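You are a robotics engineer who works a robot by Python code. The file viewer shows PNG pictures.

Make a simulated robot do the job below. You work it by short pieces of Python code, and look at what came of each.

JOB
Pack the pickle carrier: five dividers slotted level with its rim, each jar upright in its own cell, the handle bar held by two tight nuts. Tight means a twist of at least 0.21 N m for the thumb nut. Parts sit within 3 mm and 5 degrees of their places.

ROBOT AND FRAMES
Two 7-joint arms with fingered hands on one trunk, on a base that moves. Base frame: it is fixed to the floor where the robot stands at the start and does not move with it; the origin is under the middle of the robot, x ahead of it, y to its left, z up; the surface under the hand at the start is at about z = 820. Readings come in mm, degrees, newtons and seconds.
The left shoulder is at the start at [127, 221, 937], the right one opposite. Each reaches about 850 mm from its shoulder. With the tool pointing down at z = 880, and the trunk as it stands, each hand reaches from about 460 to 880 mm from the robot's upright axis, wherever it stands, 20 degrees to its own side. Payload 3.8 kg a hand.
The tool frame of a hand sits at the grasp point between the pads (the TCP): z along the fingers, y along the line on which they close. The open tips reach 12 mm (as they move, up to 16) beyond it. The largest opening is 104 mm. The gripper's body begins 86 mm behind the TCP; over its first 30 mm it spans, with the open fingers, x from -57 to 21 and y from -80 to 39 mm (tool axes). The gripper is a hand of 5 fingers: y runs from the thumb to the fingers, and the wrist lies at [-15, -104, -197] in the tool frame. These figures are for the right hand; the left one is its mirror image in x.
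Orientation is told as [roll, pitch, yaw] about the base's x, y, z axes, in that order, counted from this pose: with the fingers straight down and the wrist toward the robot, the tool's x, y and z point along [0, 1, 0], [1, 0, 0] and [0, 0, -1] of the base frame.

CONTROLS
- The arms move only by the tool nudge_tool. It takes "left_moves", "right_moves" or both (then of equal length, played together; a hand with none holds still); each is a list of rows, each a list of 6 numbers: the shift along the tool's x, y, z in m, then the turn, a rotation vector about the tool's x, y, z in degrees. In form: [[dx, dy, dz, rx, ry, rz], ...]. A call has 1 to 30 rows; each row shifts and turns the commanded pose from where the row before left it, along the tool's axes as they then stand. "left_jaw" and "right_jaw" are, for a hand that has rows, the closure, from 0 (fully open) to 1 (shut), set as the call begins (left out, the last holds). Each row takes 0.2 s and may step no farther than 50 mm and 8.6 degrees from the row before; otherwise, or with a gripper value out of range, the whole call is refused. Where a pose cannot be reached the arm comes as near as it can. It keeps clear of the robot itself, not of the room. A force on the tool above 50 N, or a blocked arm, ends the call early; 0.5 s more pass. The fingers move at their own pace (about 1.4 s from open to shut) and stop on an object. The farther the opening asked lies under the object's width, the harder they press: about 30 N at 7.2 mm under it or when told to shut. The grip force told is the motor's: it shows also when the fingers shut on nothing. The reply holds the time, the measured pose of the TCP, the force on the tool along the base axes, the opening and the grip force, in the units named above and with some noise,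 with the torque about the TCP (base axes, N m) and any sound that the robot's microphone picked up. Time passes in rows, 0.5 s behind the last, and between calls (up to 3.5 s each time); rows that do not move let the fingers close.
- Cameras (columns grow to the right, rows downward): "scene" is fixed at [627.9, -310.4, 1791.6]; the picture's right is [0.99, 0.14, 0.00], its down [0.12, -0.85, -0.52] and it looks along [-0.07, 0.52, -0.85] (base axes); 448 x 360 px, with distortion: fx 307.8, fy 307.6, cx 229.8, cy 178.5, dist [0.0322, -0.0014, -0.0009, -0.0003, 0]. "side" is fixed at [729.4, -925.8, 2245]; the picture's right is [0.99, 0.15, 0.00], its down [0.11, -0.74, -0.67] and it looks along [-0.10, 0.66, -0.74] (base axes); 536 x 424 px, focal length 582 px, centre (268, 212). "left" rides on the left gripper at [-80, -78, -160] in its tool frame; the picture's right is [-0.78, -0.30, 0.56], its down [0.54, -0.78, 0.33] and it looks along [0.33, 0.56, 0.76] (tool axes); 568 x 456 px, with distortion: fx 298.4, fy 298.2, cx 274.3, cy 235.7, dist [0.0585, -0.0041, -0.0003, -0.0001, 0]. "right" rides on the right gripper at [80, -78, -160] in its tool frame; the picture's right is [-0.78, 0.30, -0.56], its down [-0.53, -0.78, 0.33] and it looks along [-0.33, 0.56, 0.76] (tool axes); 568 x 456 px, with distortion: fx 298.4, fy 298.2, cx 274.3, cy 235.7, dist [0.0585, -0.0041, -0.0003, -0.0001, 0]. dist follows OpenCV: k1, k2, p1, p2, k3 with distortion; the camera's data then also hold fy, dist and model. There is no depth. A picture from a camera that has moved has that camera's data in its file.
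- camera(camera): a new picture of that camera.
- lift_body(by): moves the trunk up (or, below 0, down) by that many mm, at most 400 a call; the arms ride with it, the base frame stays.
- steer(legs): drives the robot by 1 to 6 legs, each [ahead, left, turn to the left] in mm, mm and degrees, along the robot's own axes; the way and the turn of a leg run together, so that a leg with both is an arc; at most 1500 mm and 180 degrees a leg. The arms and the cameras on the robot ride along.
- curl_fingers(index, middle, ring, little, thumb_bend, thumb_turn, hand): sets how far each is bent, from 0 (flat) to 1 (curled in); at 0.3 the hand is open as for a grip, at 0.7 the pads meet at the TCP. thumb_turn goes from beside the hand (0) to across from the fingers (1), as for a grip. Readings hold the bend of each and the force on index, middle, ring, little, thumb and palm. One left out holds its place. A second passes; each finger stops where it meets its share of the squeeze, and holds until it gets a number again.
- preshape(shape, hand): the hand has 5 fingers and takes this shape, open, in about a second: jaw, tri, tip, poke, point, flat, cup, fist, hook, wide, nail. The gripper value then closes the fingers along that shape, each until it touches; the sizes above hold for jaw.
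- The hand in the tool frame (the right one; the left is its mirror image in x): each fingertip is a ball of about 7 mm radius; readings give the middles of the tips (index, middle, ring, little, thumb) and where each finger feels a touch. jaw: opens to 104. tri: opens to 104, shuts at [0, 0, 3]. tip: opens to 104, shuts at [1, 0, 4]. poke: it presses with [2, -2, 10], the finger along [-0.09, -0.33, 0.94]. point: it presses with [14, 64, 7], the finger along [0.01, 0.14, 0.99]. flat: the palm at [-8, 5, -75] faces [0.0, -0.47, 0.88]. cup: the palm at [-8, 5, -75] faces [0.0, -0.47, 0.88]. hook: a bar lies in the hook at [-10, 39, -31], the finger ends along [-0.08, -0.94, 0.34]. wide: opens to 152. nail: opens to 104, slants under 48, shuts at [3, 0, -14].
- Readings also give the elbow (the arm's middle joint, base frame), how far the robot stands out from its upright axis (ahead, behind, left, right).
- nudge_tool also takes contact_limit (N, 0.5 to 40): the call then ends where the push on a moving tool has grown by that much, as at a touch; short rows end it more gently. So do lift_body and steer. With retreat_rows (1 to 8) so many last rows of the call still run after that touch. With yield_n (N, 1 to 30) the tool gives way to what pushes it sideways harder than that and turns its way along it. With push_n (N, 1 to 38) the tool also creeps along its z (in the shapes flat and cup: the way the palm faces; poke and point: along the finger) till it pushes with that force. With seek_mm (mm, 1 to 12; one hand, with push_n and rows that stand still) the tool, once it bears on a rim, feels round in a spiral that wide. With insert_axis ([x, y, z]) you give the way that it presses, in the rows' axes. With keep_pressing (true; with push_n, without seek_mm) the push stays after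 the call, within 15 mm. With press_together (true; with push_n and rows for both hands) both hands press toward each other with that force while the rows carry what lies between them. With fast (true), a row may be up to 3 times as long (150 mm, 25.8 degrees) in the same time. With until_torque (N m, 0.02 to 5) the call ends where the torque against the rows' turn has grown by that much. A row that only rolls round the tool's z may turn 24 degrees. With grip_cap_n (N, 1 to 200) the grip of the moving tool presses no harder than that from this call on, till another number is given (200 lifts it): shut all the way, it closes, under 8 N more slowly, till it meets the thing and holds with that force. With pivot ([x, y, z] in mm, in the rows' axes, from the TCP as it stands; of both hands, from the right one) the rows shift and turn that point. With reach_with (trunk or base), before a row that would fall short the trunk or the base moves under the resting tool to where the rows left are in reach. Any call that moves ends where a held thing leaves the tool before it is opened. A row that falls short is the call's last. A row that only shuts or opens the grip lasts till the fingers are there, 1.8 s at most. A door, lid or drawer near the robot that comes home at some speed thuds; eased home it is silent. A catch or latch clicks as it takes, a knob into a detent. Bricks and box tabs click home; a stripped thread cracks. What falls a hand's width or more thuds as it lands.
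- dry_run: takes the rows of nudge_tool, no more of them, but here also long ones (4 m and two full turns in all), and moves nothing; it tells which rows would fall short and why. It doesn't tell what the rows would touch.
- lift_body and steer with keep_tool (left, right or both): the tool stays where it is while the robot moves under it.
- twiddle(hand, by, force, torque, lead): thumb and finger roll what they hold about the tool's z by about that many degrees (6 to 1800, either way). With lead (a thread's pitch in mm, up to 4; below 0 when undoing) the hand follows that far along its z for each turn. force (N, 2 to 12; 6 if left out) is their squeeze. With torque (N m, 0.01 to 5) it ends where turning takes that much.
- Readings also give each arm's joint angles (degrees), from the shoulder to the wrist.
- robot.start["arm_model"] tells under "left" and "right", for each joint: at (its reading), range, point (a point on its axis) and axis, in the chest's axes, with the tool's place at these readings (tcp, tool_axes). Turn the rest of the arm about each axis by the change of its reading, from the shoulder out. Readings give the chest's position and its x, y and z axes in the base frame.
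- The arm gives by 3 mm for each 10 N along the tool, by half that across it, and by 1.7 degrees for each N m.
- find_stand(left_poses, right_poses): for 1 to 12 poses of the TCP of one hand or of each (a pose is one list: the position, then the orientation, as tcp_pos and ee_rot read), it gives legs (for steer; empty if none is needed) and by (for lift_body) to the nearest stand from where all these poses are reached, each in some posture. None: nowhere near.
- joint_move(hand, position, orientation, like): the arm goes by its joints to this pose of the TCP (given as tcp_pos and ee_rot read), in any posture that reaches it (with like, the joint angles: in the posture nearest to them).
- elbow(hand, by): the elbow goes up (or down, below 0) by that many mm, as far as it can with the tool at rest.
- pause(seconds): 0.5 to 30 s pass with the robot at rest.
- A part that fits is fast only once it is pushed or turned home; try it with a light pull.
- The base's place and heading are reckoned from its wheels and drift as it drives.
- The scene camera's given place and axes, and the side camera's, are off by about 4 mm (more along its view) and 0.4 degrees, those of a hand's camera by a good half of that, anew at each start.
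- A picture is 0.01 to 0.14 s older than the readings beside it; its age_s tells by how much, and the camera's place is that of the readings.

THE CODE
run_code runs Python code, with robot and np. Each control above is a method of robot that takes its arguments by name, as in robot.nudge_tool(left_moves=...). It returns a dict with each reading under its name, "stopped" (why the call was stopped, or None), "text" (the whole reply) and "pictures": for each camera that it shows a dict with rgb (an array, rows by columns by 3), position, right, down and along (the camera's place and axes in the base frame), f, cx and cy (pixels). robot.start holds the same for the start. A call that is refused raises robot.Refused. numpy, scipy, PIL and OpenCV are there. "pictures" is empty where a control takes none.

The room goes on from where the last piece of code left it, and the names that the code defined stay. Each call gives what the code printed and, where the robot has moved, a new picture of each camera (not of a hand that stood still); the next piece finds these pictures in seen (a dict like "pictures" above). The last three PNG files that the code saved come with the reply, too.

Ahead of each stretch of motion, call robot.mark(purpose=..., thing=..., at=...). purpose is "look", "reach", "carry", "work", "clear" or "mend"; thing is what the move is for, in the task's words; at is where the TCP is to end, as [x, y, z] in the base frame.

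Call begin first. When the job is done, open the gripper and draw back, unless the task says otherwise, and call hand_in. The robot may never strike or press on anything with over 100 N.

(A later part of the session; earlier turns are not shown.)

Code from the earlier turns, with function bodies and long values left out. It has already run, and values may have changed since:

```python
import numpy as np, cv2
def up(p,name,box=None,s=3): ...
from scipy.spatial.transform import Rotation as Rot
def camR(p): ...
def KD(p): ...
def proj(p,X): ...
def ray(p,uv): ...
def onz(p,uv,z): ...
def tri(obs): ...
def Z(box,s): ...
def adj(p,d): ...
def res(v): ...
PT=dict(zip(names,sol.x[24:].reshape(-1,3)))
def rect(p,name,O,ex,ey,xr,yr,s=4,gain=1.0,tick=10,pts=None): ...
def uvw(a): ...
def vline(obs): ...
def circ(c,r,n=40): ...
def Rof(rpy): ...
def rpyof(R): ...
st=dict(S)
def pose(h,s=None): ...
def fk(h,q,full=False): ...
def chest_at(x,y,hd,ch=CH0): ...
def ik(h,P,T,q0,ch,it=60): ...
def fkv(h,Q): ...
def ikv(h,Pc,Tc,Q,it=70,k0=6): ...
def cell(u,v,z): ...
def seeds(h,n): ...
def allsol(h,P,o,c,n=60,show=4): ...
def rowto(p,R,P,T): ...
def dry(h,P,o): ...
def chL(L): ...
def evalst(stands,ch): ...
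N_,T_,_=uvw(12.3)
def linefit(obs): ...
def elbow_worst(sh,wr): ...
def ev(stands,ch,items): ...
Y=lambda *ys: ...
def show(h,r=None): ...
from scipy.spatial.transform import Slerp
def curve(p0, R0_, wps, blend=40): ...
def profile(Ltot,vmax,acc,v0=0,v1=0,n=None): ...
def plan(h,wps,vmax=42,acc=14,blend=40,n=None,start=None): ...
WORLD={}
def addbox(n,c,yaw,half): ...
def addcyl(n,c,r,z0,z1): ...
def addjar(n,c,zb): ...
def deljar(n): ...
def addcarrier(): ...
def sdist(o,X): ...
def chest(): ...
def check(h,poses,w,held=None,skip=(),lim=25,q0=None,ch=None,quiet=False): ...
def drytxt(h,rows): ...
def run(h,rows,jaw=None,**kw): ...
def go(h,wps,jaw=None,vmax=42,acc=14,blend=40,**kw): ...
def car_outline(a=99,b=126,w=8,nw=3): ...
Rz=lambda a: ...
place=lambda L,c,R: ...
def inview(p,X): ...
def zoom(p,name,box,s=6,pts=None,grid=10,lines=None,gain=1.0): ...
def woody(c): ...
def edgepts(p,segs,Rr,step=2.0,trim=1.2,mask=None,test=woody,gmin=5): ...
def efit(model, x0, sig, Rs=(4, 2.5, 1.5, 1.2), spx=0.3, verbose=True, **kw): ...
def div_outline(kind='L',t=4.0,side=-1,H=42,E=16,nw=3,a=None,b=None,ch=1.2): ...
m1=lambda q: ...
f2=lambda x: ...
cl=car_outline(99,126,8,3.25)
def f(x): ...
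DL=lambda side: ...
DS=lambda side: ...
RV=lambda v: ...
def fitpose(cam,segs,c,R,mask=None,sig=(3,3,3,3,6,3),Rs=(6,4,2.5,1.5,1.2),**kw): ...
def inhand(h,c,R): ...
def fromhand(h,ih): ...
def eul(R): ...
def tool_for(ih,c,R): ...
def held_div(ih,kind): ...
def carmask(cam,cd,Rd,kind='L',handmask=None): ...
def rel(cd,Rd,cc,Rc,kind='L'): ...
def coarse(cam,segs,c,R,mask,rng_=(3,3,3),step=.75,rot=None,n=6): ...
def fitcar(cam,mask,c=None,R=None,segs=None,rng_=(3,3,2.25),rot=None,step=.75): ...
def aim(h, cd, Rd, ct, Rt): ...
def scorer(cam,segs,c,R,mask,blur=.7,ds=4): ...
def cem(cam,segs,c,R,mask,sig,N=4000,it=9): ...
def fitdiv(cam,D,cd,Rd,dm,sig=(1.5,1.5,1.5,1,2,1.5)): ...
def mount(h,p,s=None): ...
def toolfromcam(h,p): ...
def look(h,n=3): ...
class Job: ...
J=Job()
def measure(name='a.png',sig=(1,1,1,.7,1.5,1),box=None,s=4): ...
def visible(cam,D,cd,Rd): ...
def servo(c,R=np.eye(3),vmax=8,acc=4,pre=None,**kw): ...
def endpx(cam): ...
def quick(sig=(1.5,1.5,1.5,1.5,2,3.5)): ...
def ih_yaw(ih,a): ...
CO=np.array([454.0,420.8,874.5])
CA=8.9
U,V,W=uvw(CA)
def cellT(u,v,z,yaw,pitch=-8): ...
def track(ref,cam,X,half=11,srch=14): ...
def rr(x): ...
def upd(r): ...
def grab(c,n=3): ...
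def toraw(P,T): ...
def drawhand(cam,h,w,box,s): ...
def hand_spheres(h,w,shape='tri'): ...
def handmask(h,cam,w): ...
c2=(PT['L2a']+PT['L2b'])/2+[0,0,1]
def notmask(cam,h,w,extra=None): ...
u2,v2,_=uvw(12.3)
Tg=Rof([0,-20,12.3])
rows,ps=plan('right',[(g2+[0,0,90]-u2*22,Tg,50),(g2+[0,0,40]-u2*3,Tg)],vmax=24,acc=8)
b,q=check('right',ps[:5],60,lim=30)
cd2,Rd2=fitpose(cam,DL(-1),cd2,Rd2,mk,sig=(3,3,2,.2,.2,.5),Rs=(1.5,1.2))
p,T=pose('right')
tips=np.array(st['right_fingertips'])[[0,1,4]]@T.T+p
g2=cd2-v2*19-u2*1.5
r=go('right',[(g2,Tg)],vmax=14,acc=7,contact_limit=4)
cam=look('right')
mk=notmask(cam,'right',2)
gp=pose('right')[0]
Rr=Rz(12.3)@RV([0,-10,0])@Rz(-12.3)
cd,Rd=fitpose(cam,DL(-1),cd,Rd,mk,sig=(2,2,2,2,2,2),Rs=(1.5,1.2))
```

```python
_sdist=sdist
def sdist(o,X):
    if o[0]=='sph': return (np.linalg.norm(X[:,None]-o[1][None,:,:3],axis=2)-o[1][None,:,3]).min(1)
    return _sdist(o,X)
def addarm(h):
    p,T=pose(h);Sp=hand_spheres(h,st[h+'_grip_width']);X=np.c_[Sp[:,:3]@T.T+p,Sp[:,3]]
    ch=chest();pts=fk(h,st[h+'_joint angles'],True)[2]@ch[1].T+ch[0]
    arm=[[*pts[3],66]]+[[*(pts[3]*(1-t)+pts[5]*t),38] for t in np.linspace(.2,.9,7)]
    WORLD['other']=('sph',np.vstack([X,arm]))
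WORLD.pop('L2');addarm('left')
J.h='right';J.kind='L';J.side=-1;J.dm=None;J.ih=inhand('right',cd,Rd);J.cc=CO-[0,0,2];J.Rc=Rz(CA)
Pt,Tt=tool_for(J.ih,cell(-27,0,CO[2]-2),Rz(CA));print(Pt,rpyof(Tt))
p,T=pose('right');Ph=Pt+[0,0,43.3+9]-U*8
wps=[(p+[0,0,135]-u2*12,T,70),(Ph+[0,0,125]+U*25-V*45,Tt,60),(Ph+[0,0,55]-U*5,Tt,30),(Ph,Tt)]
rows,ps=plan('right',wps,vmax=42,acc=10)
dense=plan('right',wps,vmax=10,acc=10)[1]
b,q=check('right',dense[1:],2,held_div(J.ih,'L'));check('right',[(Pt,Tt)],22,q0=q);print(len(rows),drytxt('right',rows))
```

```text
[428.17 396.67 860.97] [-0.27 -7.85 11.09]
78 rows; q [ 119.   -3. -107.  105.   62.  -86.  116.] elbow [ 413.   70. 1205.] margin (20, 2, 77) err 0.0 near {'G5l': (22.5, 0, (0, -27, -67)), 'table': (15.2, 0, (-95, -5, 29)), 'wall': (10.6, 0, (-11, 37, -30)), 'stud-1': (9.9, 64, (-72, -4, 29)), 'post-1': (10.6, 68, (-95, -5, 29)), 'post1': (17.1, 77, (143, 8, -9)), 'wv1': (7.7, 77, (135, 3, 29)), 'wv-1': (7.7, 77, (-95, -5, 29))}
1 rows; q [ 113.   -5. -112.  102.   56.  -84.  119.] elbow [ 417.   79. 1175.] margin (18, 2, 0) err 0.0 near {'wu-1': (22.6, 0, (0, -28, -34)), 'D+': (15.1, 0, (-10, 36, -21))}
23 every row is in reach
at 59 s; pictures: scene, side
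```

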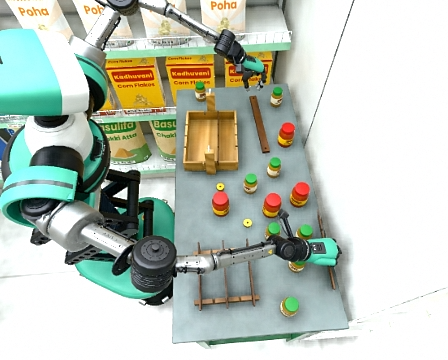

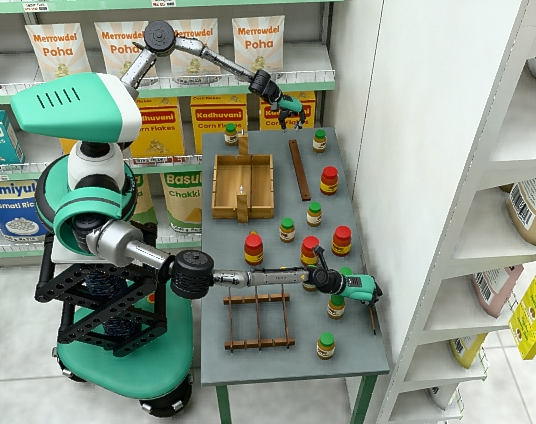

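```python
wps=[(p+[0,0,140]-u2*12,T,70),(Ph+[0,0,140]-V*30,Tt,60),(Ph+[0,0,60]-U*8,Tt,30),(Ph,Tt)]
rows,ps=plan('right',wps,vmax=42,acc=10)
dense=plan('right',wps,vmax=10,acc=10)[1]
b,q=check('right',dense[1:],2,held_div(J.ih,'L'));d=drytxt('right',rows);print(d)
if d.startswith('every') and min(v[0] for v in b.values())>6:
    robot.mark(purpose='carry',thing='long divider',at=Pt.round().tolist())
    run('right',rows);show('right')
    placed=[('L',27)]
    def carsegs():
        L=list(cl)
        return np.array(L)
    J.segs=cl;measure(sig=(1.5,1.5,1.5,1.5,2,3))
```

```text
82 rows; q [ 119.   -4. -107.  105.   63.  -86.  116.] elbow [ 411.   70. 1208.] margin (19, 2, 81) err 0.0 near {'G5l': (22.5, 0, (0, -27, -67)), 'table': (15.1, 0, (-95, -5, 29)), 'wall': (10.5, 0, (-11, 37, -30)), 'post-1': (17.1, 81, (-104, 0, -9)), 'post1': (17.1, 81, (143, 8, -9)), 'wv1': (7.7, 81, (135, 3, 29)), 'wv-1': (7.7, 81, (-95, -5, 29))}
every row is in reach
right pos [419.8, 393.8, 912.8] rot [-0.3, -7.5, 11.27] F [-0.4, -0.4, -0.3] M [-0.05, -0.02, 0.01] w 0.0 gf 28.5 ff [14.7, 13.9, 0.1, 0.0, 28.7, 0.0]
   q [115.3, -1.6, -103.6, 105.5, 59.5, -89.7, 114.0] elbow [422.4, 65.3, 1188.6] stopped None
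n [409] mad px 0.10 x [-0.06 -0.03  0.24 -0.13  0.13 -0.02] sd [0.15 0.07 0.22 0.11 0.05 0.08]
  slip [-0.01  0.14  0.12] [ 0.32 -0.66  0.48]
n [662] mad px 0.14 x [ 0.49  0.17 -0.62  0.21 -0.16  0.18] sd [0.02 0.03 0.03 0.04 0.03 0.01]
  carrier [452.33 421.72 872.88] [ 0.21 -0.16  9.08]
divider in carrier: c [-33.63  -1.34  51.18] rot [-0.05 -0.25  0.45] ears [ -32.61 -123.34   35.08] [-34.51 120.65  34.87]
at 65 s; pictures: scene, right, side, a.png
```

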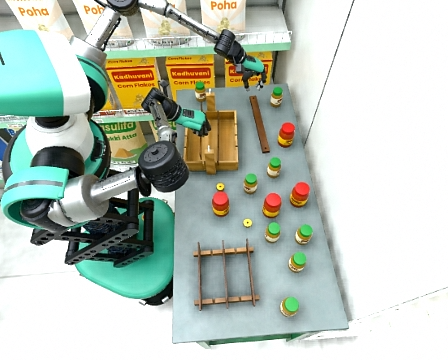

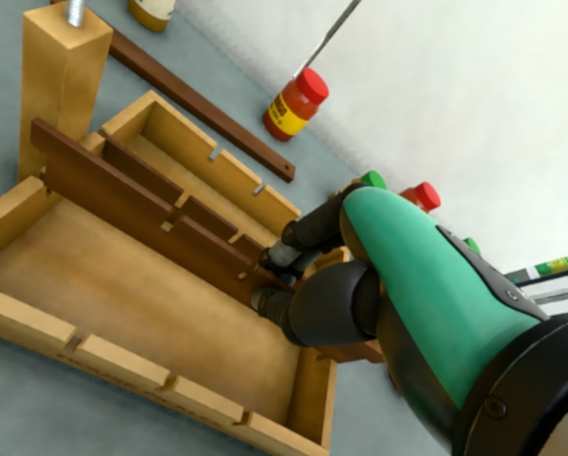

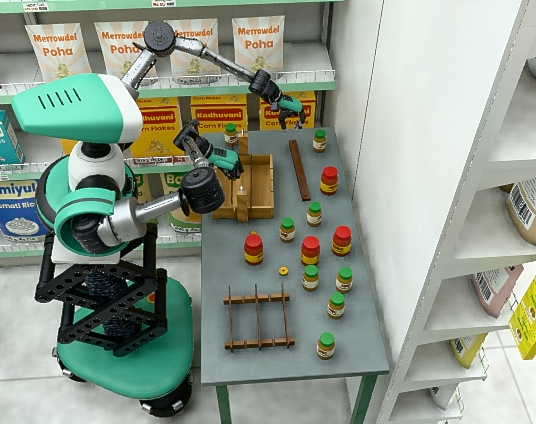

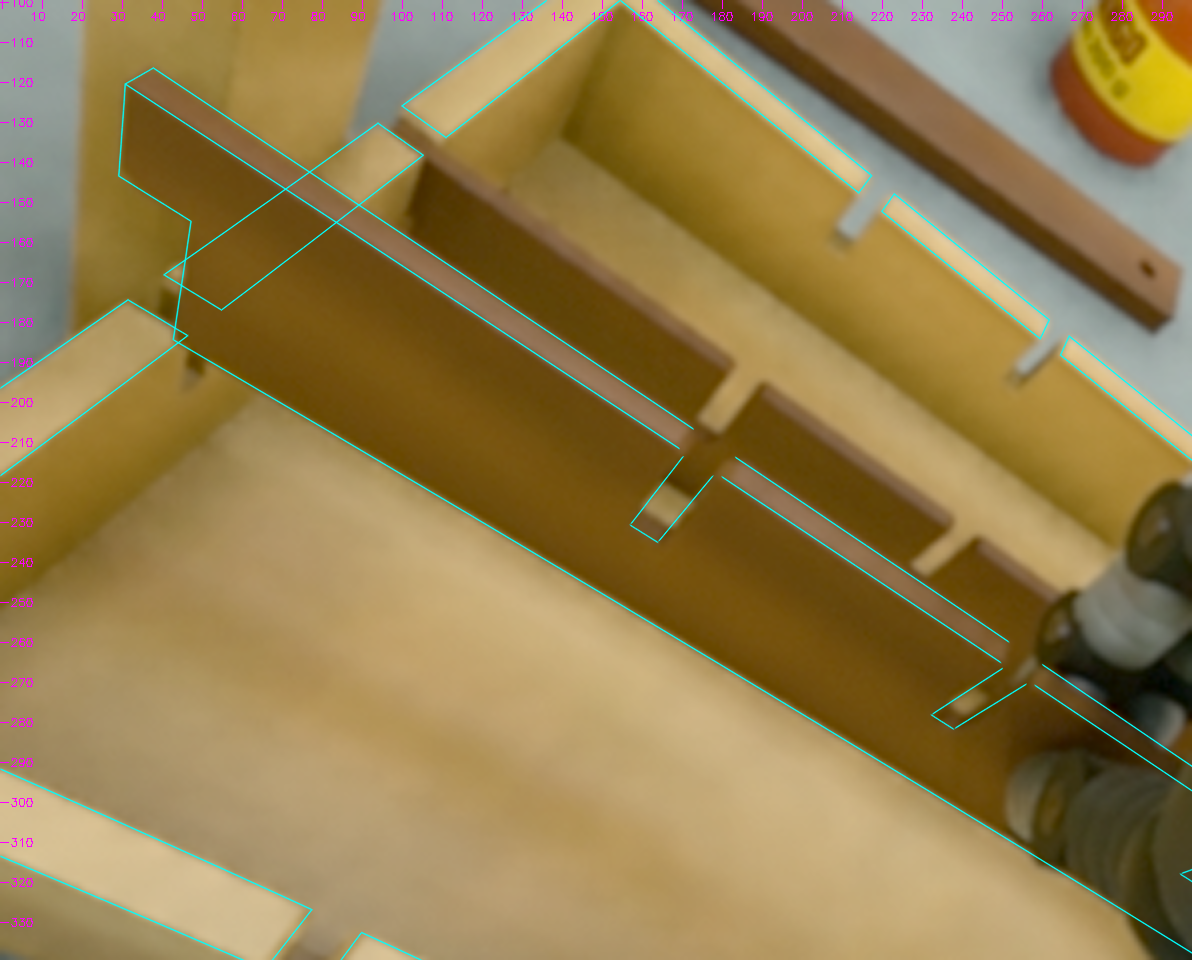

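```python
servo([-27,0,45.5]);measure()
if abs(J.c[1])<1.0:
    servo([-27,0,18],pre=[-27,0,44],vmax=5,acc=3,contact_limit=3);measure()
```

```text
right pos [425.4, 396.6, 908.9] rot [-0.3, -7.6, 10.77] F [0.7, 0.1, -0.4] M [0.02, -0.01, -0.01] w 0.0 gf 28.3 ff [14.7, 14.0, 0.0, 0.0, 28.7, 0.0]
   q [111.9, -1.3, -102.0, 104.2, 56.7, -91.7, 112.3] elbow [425.2, 63.6, 1169.6] stopped None
n [406] mad px 0.09 x [ 0.14 -0.   -0.01 -0.11  0.23  0.03] sd [0.11 0.06 0.15 0.08 0.04 0.05]
  slip [-0.   -0.25 -0.44] [-0.15 -0.09 -0.1 ]
n [662] mad px 0.15 x [ 0.03 -0.19 -0.31  0.12  0.06 -0.02] sd [0.02 0.03 0.03 0.03 0.03 0.01]
  carrier [451.72 419.41 872.56] [ 0.33 -0.09  9.05]
divider in carrier: c [-27.95   0.51  47.15] rot [-0.34 -0.34 -0.18] ears [ -28.24 -121.58   31.67] [-27.47 122.41  30.23]
right pos [428.4, 397.2, 878.6] rot [0.2, -7.1, 10.67] F [0.5, -0.4, -0.1] M [0.0, -0.02, -0.02] w 0.0 gf 28.8 ff [14.7, 13.9, 0.0, 0.0, 28.8, 0.0]
   q [108.8, -1.6, -104.7, 103.4, 53.5, -89.7, 113.9] elbow [428.8, 64.6, 1151.3] stopped None
n [348] mad px 0.09 x [ 0.05  0.11 -0.38  0.02 -0.15 -0.06] sd [0.1  0.09 0.15 0.1  0.05 0.07]
  slip [0.05 0.11 0.31] [ 0.01 -0.03  0.02]
n [712] mad px 0.18 x [ 0.25 -0.35  0.06  0.1  -0.09 -0.06] sd [0.01 0.03 0.02 0.03 0.02 0.01]
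  carrier [453.68 421.4  872.63] [ 0.43 -0.19  9.  ]
divider in carrier: c [-25.8    0.52  17.27] rot [ 0.2   0.14 -0.17] ears [ -26.2  -121.42    0.63] [-25.48 122.58   1.5 ]
at 68 s; pictures: scene, right, side, a.png
```

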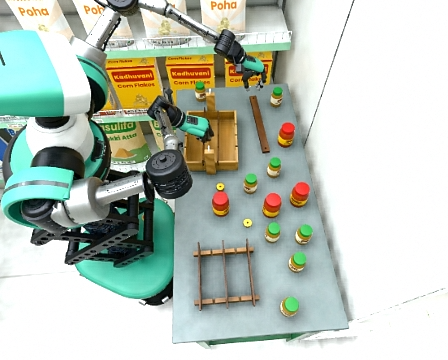

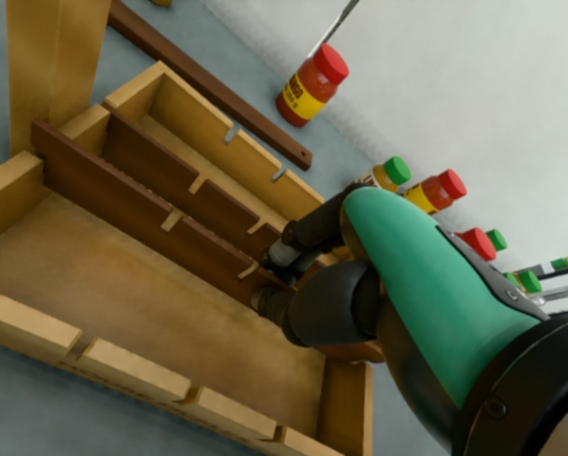

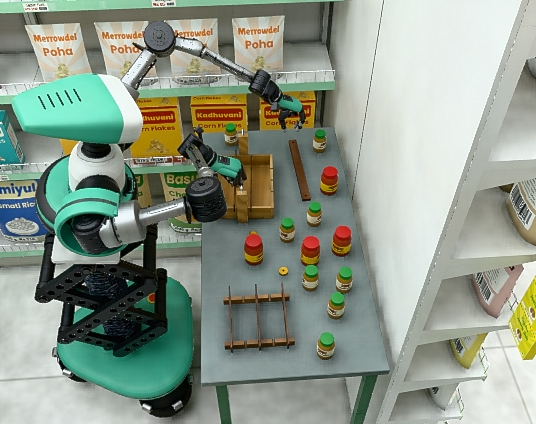

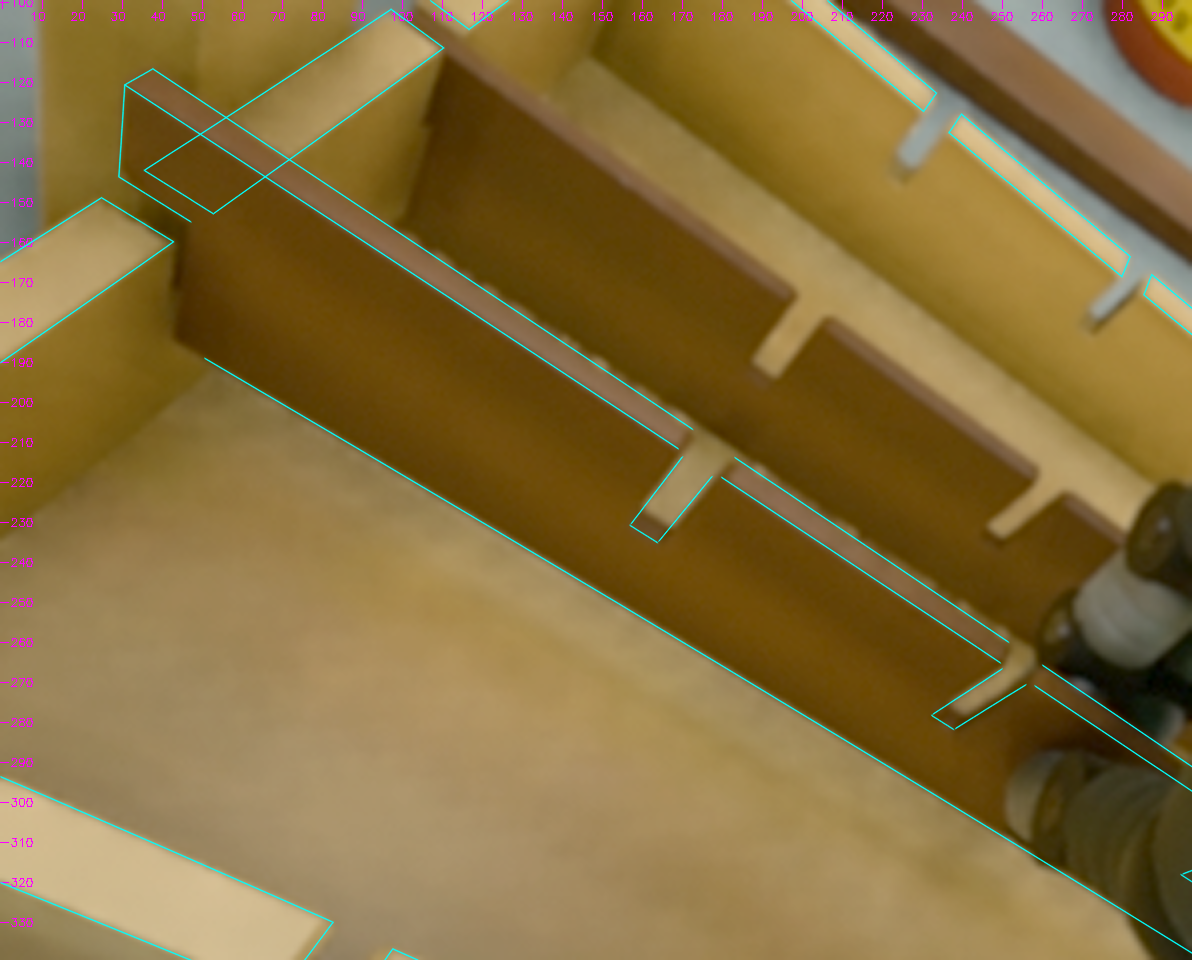

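```python
servo([-27,0.2,8],pre=[-27,0.2,17],vmax=3,acc=2,contact_limit=3);measure()
```

```text
right pos [427.2, 395.6, 869.8] rot [0.2, -7.1, 10.77] F [-0.2, 0.3, 0.7] M [0.03, 0.02, -0.02] w 0.0 gf 29.0 ff [15.1, 14.0, 0.0, 0.0, 29.0, 0.0]
   q [105.0, -1.2, -104.2, 103.2, 50.1, -91.0, 113.3] elbow [428.1, 61.2, 1136.6] stopped None
n [378] mad px 0.09 x [ 0.11 -0.07 -0.25  0.38  0.01  0.2 ] sd [0.13 0.08 0.18 0.12 0.05 0.08]
  slip [-0.72  0.16 -0.76] [2.4  0.13 0.13]
n [726] mad px 0.17 x [ 0.08 -0.19 -0.22 -0.16  0.03  0.07] sd [0.01 0.04 0.02 0.03 0.02 0.01]
  carrier [452.64 422.05 873.41] [ 0.27 -0.16  9.07]
divider in carrier: c [-27.05  -1.25   8.91] rot [2.81 0.35 0.04] ears [ -27.1  -122.31  -13.26] [-27.19 121.4   -1.29]
at 70 s; pictures: scene, right, side, a.png
```

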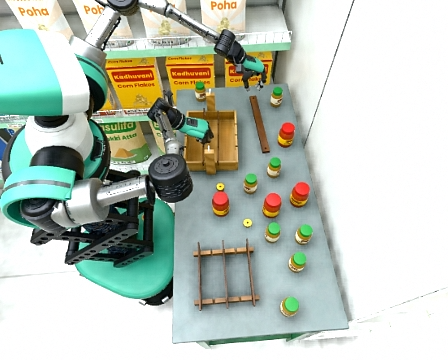

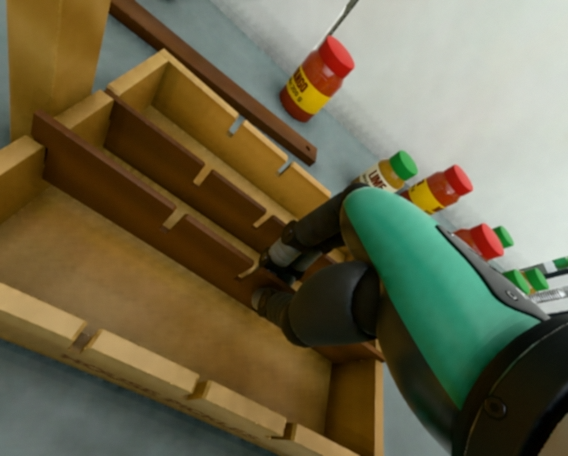

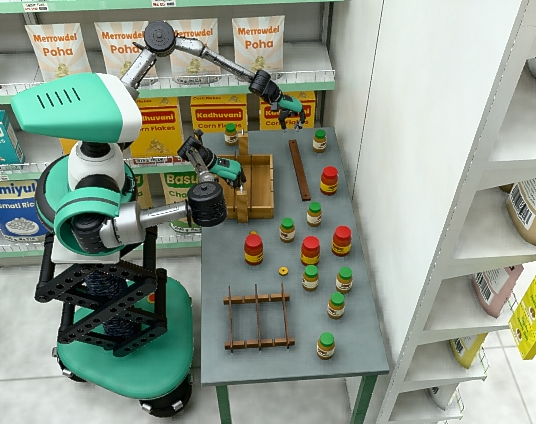

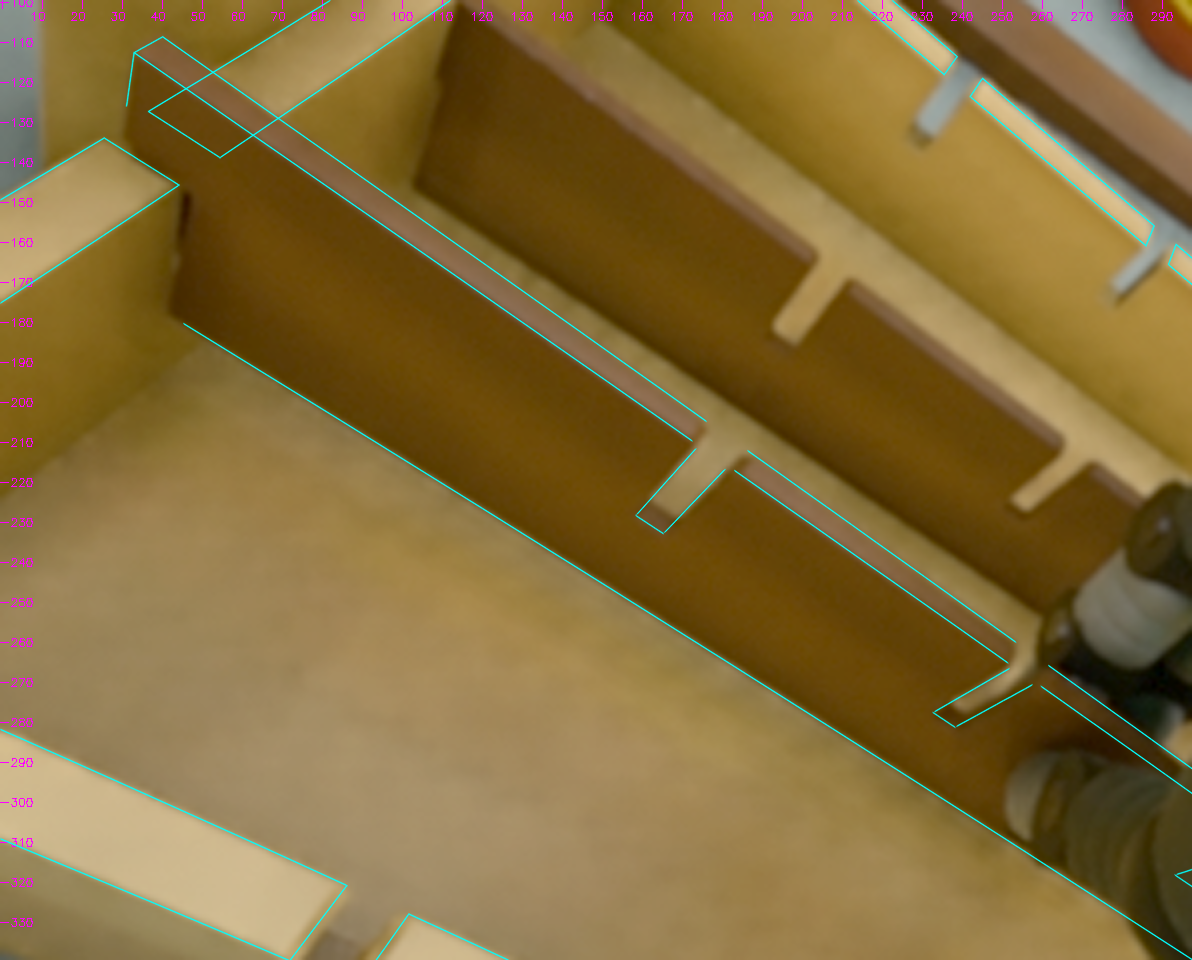

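```python
robot.mark(purpose='work',thing='long divider',at=Pt.round().tolist())
servo([-27.3,0,3.5],R=RV([1,0,0]),vmax=3,acc=2,contact_limit=5);measure()
```

```text
right pos [426.7, 395.8, 865.7] rot [-1.8, -7.3, 11.17] F [2.2, 1.6, -1.5] M [0.01, 0.01, 0.0] w 0.0 gf 29.0 ff [15.2, 15.0, 0.0, 0.0, 28.1, 0.0]
   q [99.5, -1.4, -101.2, 101.7, 45.8, -95.2, 109.0] elbow [427.7, 65.1, 1112.3] stopped None
n [388] mad px 0.07 x [ 0.09  0.25  0.15 -0.4   0.16 -0.15] sd [0.17 0.11 0.23 0.13 0.05 0.09]
  slip [0.56 0.32 0.74] [-1.71  0.23 -0.28]
n [774] mad px 0.17 x [ 0.03 -0.3   0.54 -0.43 -0.2  -0.18] sd [0.01 0.03 0.02 0.03 0.02 0.01]
  carrier [453.03 419.79 873.94] [-0.16 -0.36  8.9 ]
divider in carrier: c [-26.78  -0.17   2.9 ] rot [-0.51  0.55  0.02] ears [ -26.88 -122.31  -12.22] [-26.99 121.68 -14.38]
at 71 s; pictures: scene, right, side, a.png
```

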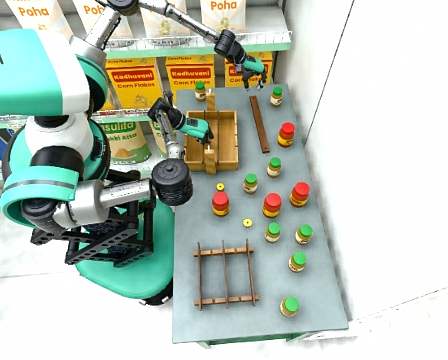

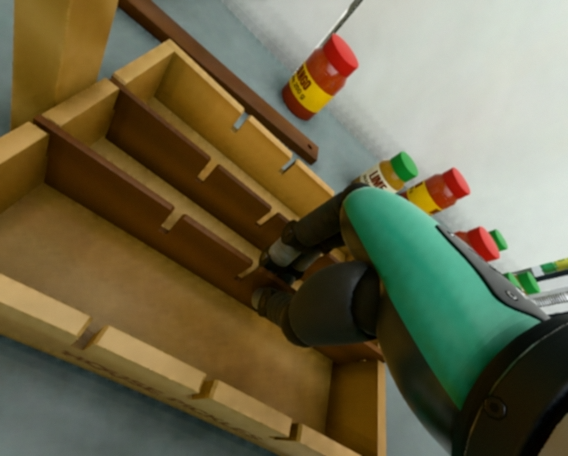

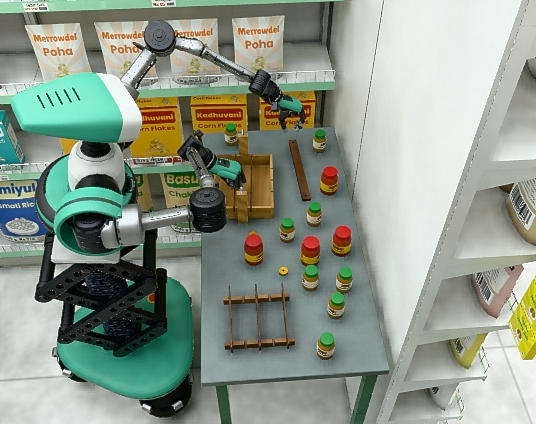

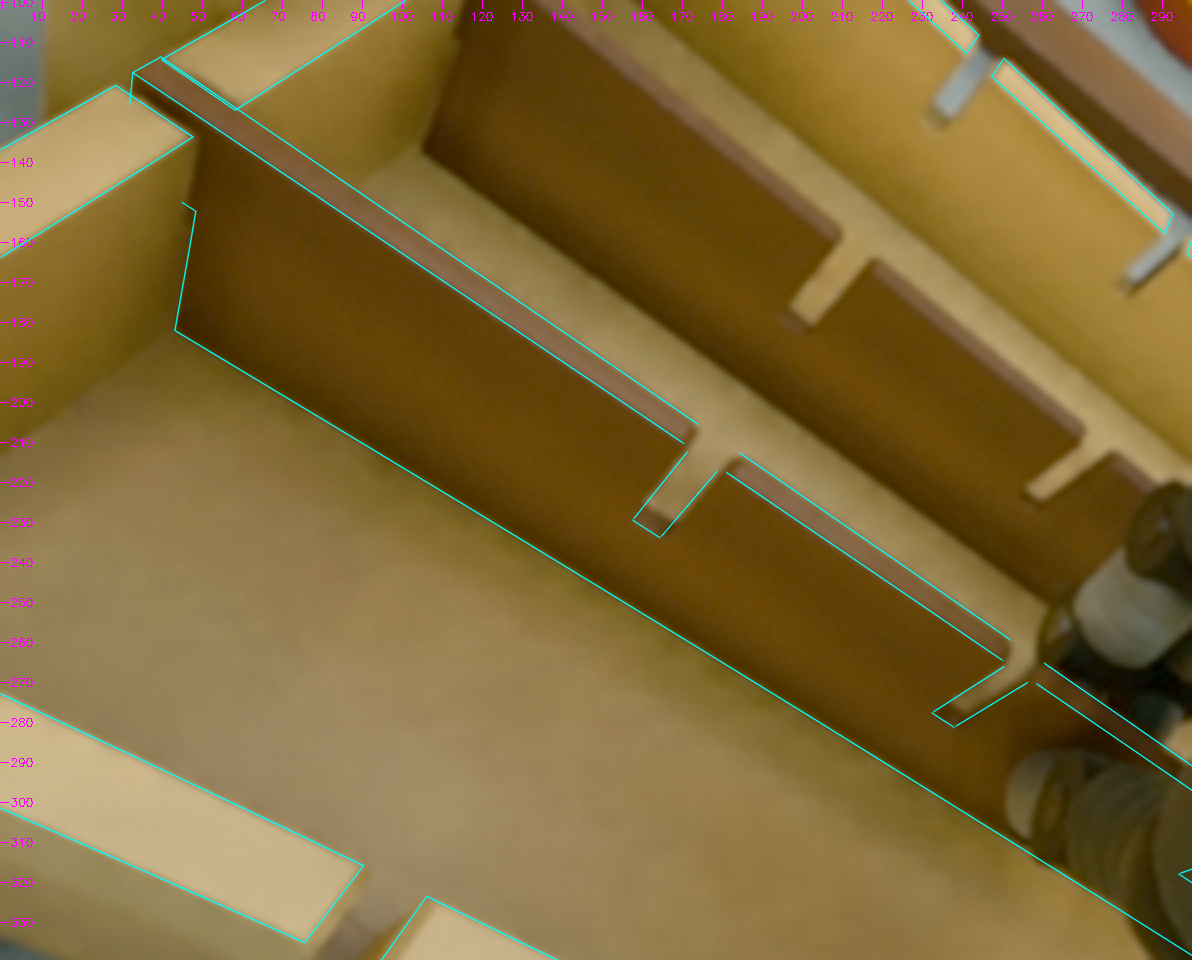

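```python
servo([-26.9,0,-1.8],vmax=3,acc=2,contact_limit=6)
robot.mark(purpose='clear',thing='long divider',at=(pose('right')[0]+[0,0,130]).round().tolist())
run('right',[[0]*6],jaw=0.78);show('right')
measure()
addbox('D-',cell(-27,0,CO[2]-23),CA,[2,125,22])
qs=[110,20,-85,100,85,-50,15]
for u_,v_ in ((0,54),(6,0),(58,0),(58,-54),(52,-54)):
    for pit in (-8,-3):
        print(u_,v_,pit,end=' ');check('right',[(cell(u_,v_,862),Rof([0,pit,CA+90]))]*6,22,q0=qs,lim=35)
```

```text
right pos [426.6, 396.0, 859.5] rot [-1.4, -8.2, 11.07] F [2.2, -0.4, 0.5] M [-0.03, 0.05, 0.04] w 0.0 gf 28.9 ff [15.3, 15.3, 0.1, 0.0, 28.3, 0.0]
   q [99.1, -1.6, -102.1, 101.9, 44.5, -95.1, 110.1] elbow [428.0, 66.0, 1109.1] stopped None
right pos [424.9, 395.5, 860.4] rot [-1.5, -8.1, 10.97] F [0.7, -0.1, -0.3] M [0.02, -0.05, -0.02] w 21.8 gf 0.0 ff [0.1, 0.1, 0.1, 0.1, 0.0, 0.1]
   q [99.1, -1.7, -102.1, 101.8, 44.6, -95.2, 110.0] elbow [428.0, 66.0, 1109.1] stopped None
n [349] mad px 0.06 x [ 0.13  0.14 -0.1  -0.06  0.1  -0.02] sd [0.24 0.08 0.31 0.18 0.1  0.13]
  slip [-0.18  0.93 -0.27] [0.55 0.63 0.05]
n [776] mad px 0.17 x [0.03 0.19 0.03 0.32 0.18 0.12] sd [0.01 0.03 0.02 0.02 0.02 0.01]
  carrier [452.88 420.97 872.96] [ 0.16 -0.18  9.02]
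divider in carrier: c [-26.97   0.52  -1.76] rot [ 0.06  0.22 -0.04] ears [ -27.11 -121.47  -18.08] [-26.95 122.53 -17.84]
0 54 -8 6 rows; q [ 90.   8. -90.  80.  92. -43. -17.] elbow [ 438.   22. 1067.] margin (31, 2, 5) err 0.0 near {'wv1': (24.6, 0, (-10, 36, -21)), 'post1': (24.0, 5, (-11, 42, -30)), 'stud-1': (26.4, 5, 'arm'), 'table': (28.5, 0, (0, -18, 3)), 'D+': (5.3, 0, (-28, 22, -24)), 'D-': (9.3, 0, (8, 29, -13))}
0 54 -3 6 rows; q [ 92.   4. -91.  77.  92. -48. -15.] elbow [ 435.   38. 1077.] margin (27, 2, 0) err 0.0 near {'wv1': (20.3, 0, (-11, 42, -30)), 'post1': (21.0, 5, (-11, 42, -30)), 'table': (30.1, 5, (0, -18, 3)), 'D+': (3.6, 0, (-28, 22, -24)), 'D-': (8.7, 5, (8, 29, -13))}
6 0 -8 6 rows; q [ 89.  18. -90.  89.  93. -43. -19.] elbow [ 445.  -30. 1067.] margin (41, 2, 5) err 0.0 near {'post-1': (15.6, 0, (-15, -58, -136)), 'stud-1': (8.2, 0, (-15, -80, -165)), 'table': (28.5, 0, (0, -18, 3)), 'D+': (1.0, 5, (-10, 24, -4)), 'D-': (15.1, 5, (8, 29, -13))}
6 0 -3 6 rows; q [ 92.  15. -91.  86.  93. -48. -16.] elbow [ 446.  -14. 1077.] margin (38, 2, 5) err 0.0 near {'post-1': (28.5, 5, (-15, -58, -136)), 'stud-1': (22.8, 0, (-15, -80, -165)), 'table': (30.1, 5, (0, -18, 3)), 'D+': (0.2, 0, (-10, 30, -13)), 'D-': (14.6, 5, (8, 29, -13))}
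58 0 -8 6 rows; q [ 88.  14. -86.  75. 100. -47. -31.] elbow [ 442.   -9. 1061.] margin (37, 2, 5) err 0.0 near {'wu1': (6.3, 5, (-28, 22, -24)), 'stud-1': (26.1, 5, (83, -83, -167)), 'table': (28.5, 0, (0, -18, 3)), 'D+': (12.9, 5, (8, 29, -13))}
58 0 -3 6 rows; q [ 90.  11. -88.  73.  99. -51. -29.] elbow [ 442.    6. 1072.] margin (34, 2, 5) err 0.0 near {'wu1': (4.7, 5, (-28, 22, -24)), 'table': (30.1, 5, (0, -18, 3)), 'D+': (12.5, 5, (8, 29, -13))}
58 -54 -8 6 rows; q [ 87.  24. -86.  84. 101. -48. -33.] elbow [ 444.  -60. 1061.] margin (47, 2, 5) err 0.0 near {'wu1': (6.3, 5, (-28, 22, -24)), 'wv-1': (25.0, 5, (0, -28, -34)), 'post-1': (22.1, 5, (-15, -58, -136)), 'stud-1': (23.4, 5, (83, -83, -167)), 'table': (28.5, 0, (0, -18, 3)), 'D+': (12.9, 5, (8, 29, -13))}
58 -54 -3 6 rows; q [ 90.  21. -88.  82. 100. -51. -29.] elbow [ 446.  -46. 1072.] margin (44, 2, 5) err 0.0 near {'wu1': (4.7, 5, (-28, 22, -24)), 'wv-1': (28.0, 0, (0, -26, -24)), 'post-1': (25.2, 5, (-15, -58, -136)), 'stud-1': (25.6, 5, (83, -83, -167)), 'table': (30.1, 5, (0, -18, 3)), 'D+': (12.5, 5, (8, 29, -13))}
52 -54 -8 6 rows; q [ 88.  24. -86.  86. 101. -47. -31.] elbow [ 444.  -63. 1062.] margin (47, 2, 0) err 0.0 near {'wu1': (9.1, 0, (-28, 22, -24)), 'wv-1': (25.0, 5, (0, -28, -34)), 'post-1': (16.6, 0, (-15, -58, -136)), 'stud-1': (23.2, 5, (35, -78, -160)), 'table': (28.5, 0, (0, -18, 3)), 'D+': (7.1, 5, (8, 29, -13))}
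52 -54 -3 6 rows; q [ 90.  21. -88.  84.  99. -51. -28.] elbow [ 446.  -49. 1073.] margin (44, 2, 0) err 0.0 near {'wu1': (7.8, 0, (-28, 22, -24)), 'wv-1': (28.0, 0, (0, -26, -24)), 'post-1': (20.0, 5, (-15, -58, -136)), 'stud-1': (25.8, 5, (-15, -58, -136)), 'table': (30.1, 5, (0, -18, 3)), 'D+': (6.5, 0, (8, 29, -13))}
at 74 s; pictures: scene, right, side, a.png
```

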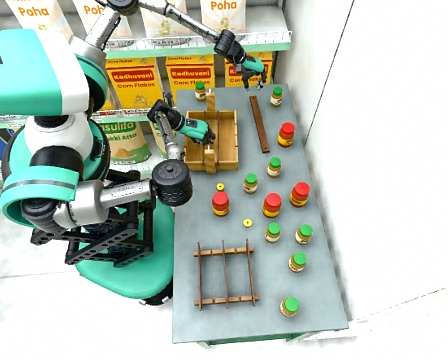

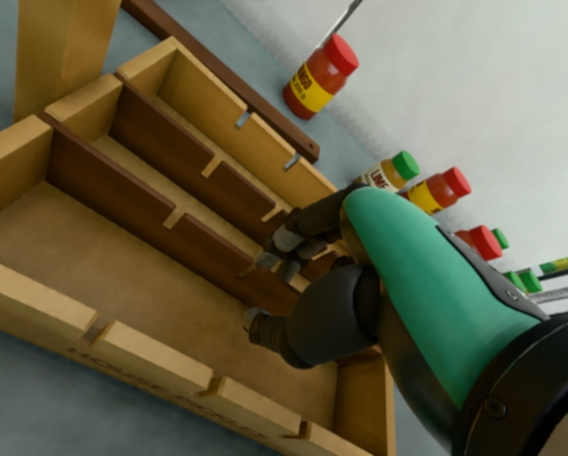

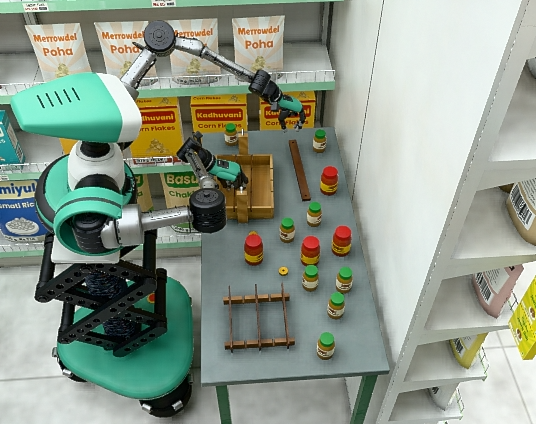

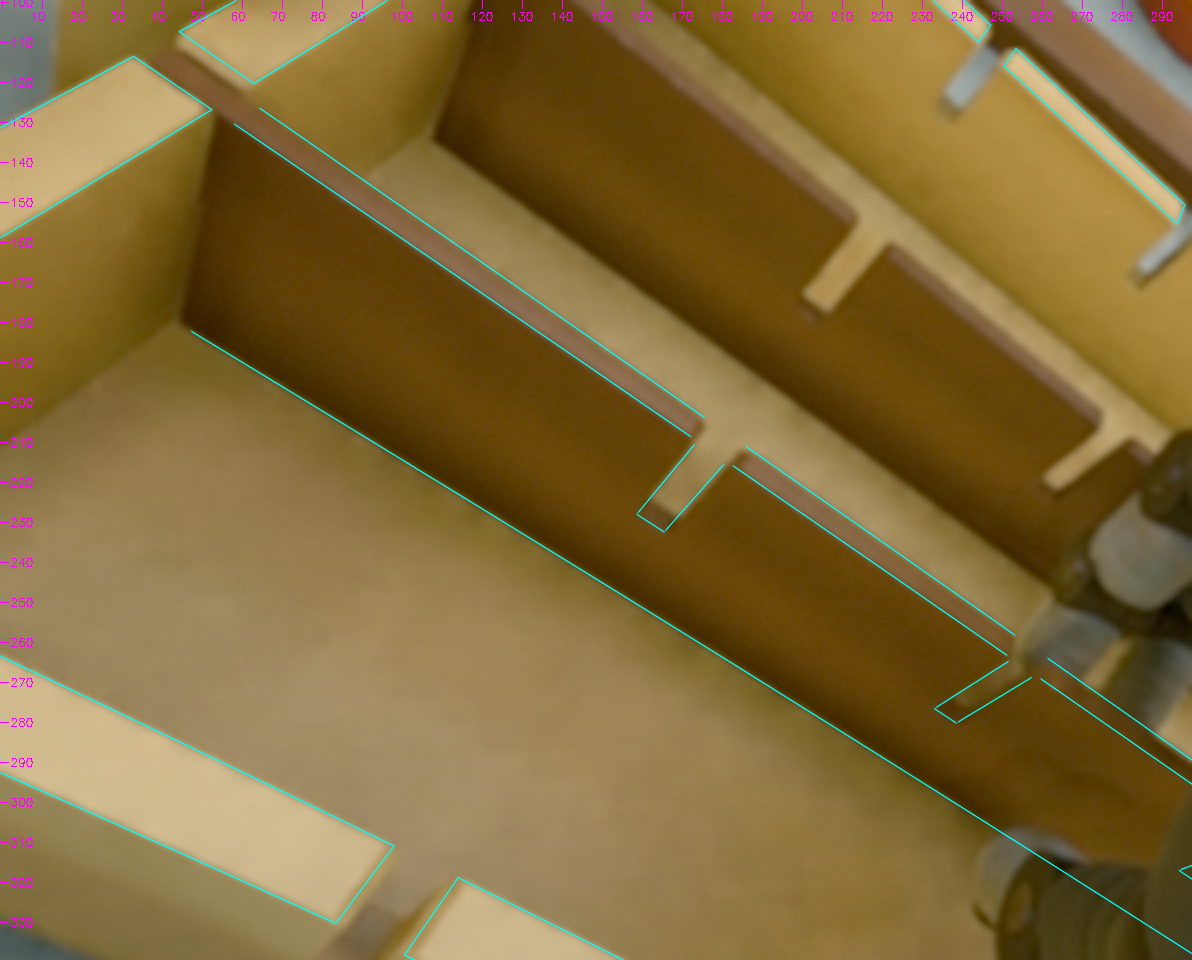

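```python
SC={i:(PT['S%da'%i]+PT['S%db'%i])/2 for i in (1,2,3)}
Tr=Rof([0,-8,12.3])
def reach_rack(i,s):
    p,T=pose('right');gS=SC[i]+v2*s;gS[2]=856
    up=np.array([p[0],p[1],1035.])
    wps=[(up,T,70),(cell(40,-190,1030),Slerp([0,1],Rot.from_matrix([T,Tr]))(0.35).as_matrix(),90),(gS+[0,0,115],Tr,60),(gS+[0,0,42],Tr)]
    rows,ps=plan('right',wps,vmax=44,acc=12);dense=plan('right',wps,vmax=10,acc=10)[1]
    b,q=check('right',dense[2:],22);check('right',[(gS,Tr)],22,q0=q);d=drytxt('right',rows);print(len(rows),d)
    return rows,gS,d.startswith('every') and min([v[0] for v in b.values()]+[99])>3
rows,gS,ok=reach_rack(3,0)
if ok:
    robot.mark(purpose='reach',thing='cross divider',at=gS.round().tolist())
    run('right',rows);show('right')
    cam=look('right');mk=notmask(cam,'right',22)
    cd,Rd=cem(cam,DS(-1),SC[3]-[0,0,1],Rz(12.3),mk,(2,2,2,.3,.5,.5));cd,Rd=fitpose(cam,DS(-1),cd,Rd,mk,sig=(3,3,2,.3,.5,.5),Rs=(1.5,1.2));print(cd,eul(Rd))
    zoom(cam,'a.png',(60,160,400,456),4,gain=1.5,lines=place(DS(-1),cd,Rd))
```

```text
71 rows; q [ 95.  87. -91. 116.  56. -48.  46.] elbow [ 276. -312. 1115.] margin (16, 4, 48) err 0.0 near {'D-': (9.1, 0, (7, 18, 4)), 'S3': (22.7, 70, (0, -18, 3))}
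1 rows; q [ 90.  85. -94. 115.  50. -43.  51.] elbow [ 282. -310. 1109.] margin (29, 4, 0) err 0.0 near {'table': (22.5, 0, (0, -18, 3)), 'S3': (7.9, 0, (0, -18, 3))}
20 every row is in reach
right pos [654.8, -61.2, 897.6] rot [-0.2, -8.3, 12.67] F [-1.4, -0.7, 1.0] M [0.02, -0.01, 0.0] w 21.8 gf 0.1 ff [0.0, 0.0, 0.0, 0.1, 0.0, 0.0]
   q [91.8, 86.6, -88.6, 116.1, 55.9, -48.0, 45.4] elbow [276.4, -314.8, 1111.7] stopped None
n [247] mad px 0.07 x [-0.2  -0.11  0.27 -0.   -0.15  0.07] sd [0.21 0.09 0.36 0.18 0.09 0.1 ]
[657.06 -60.65 863.27] [-0.13  0.14 12.25]
at 79 s; pictures: scene, right, side, a.png
```

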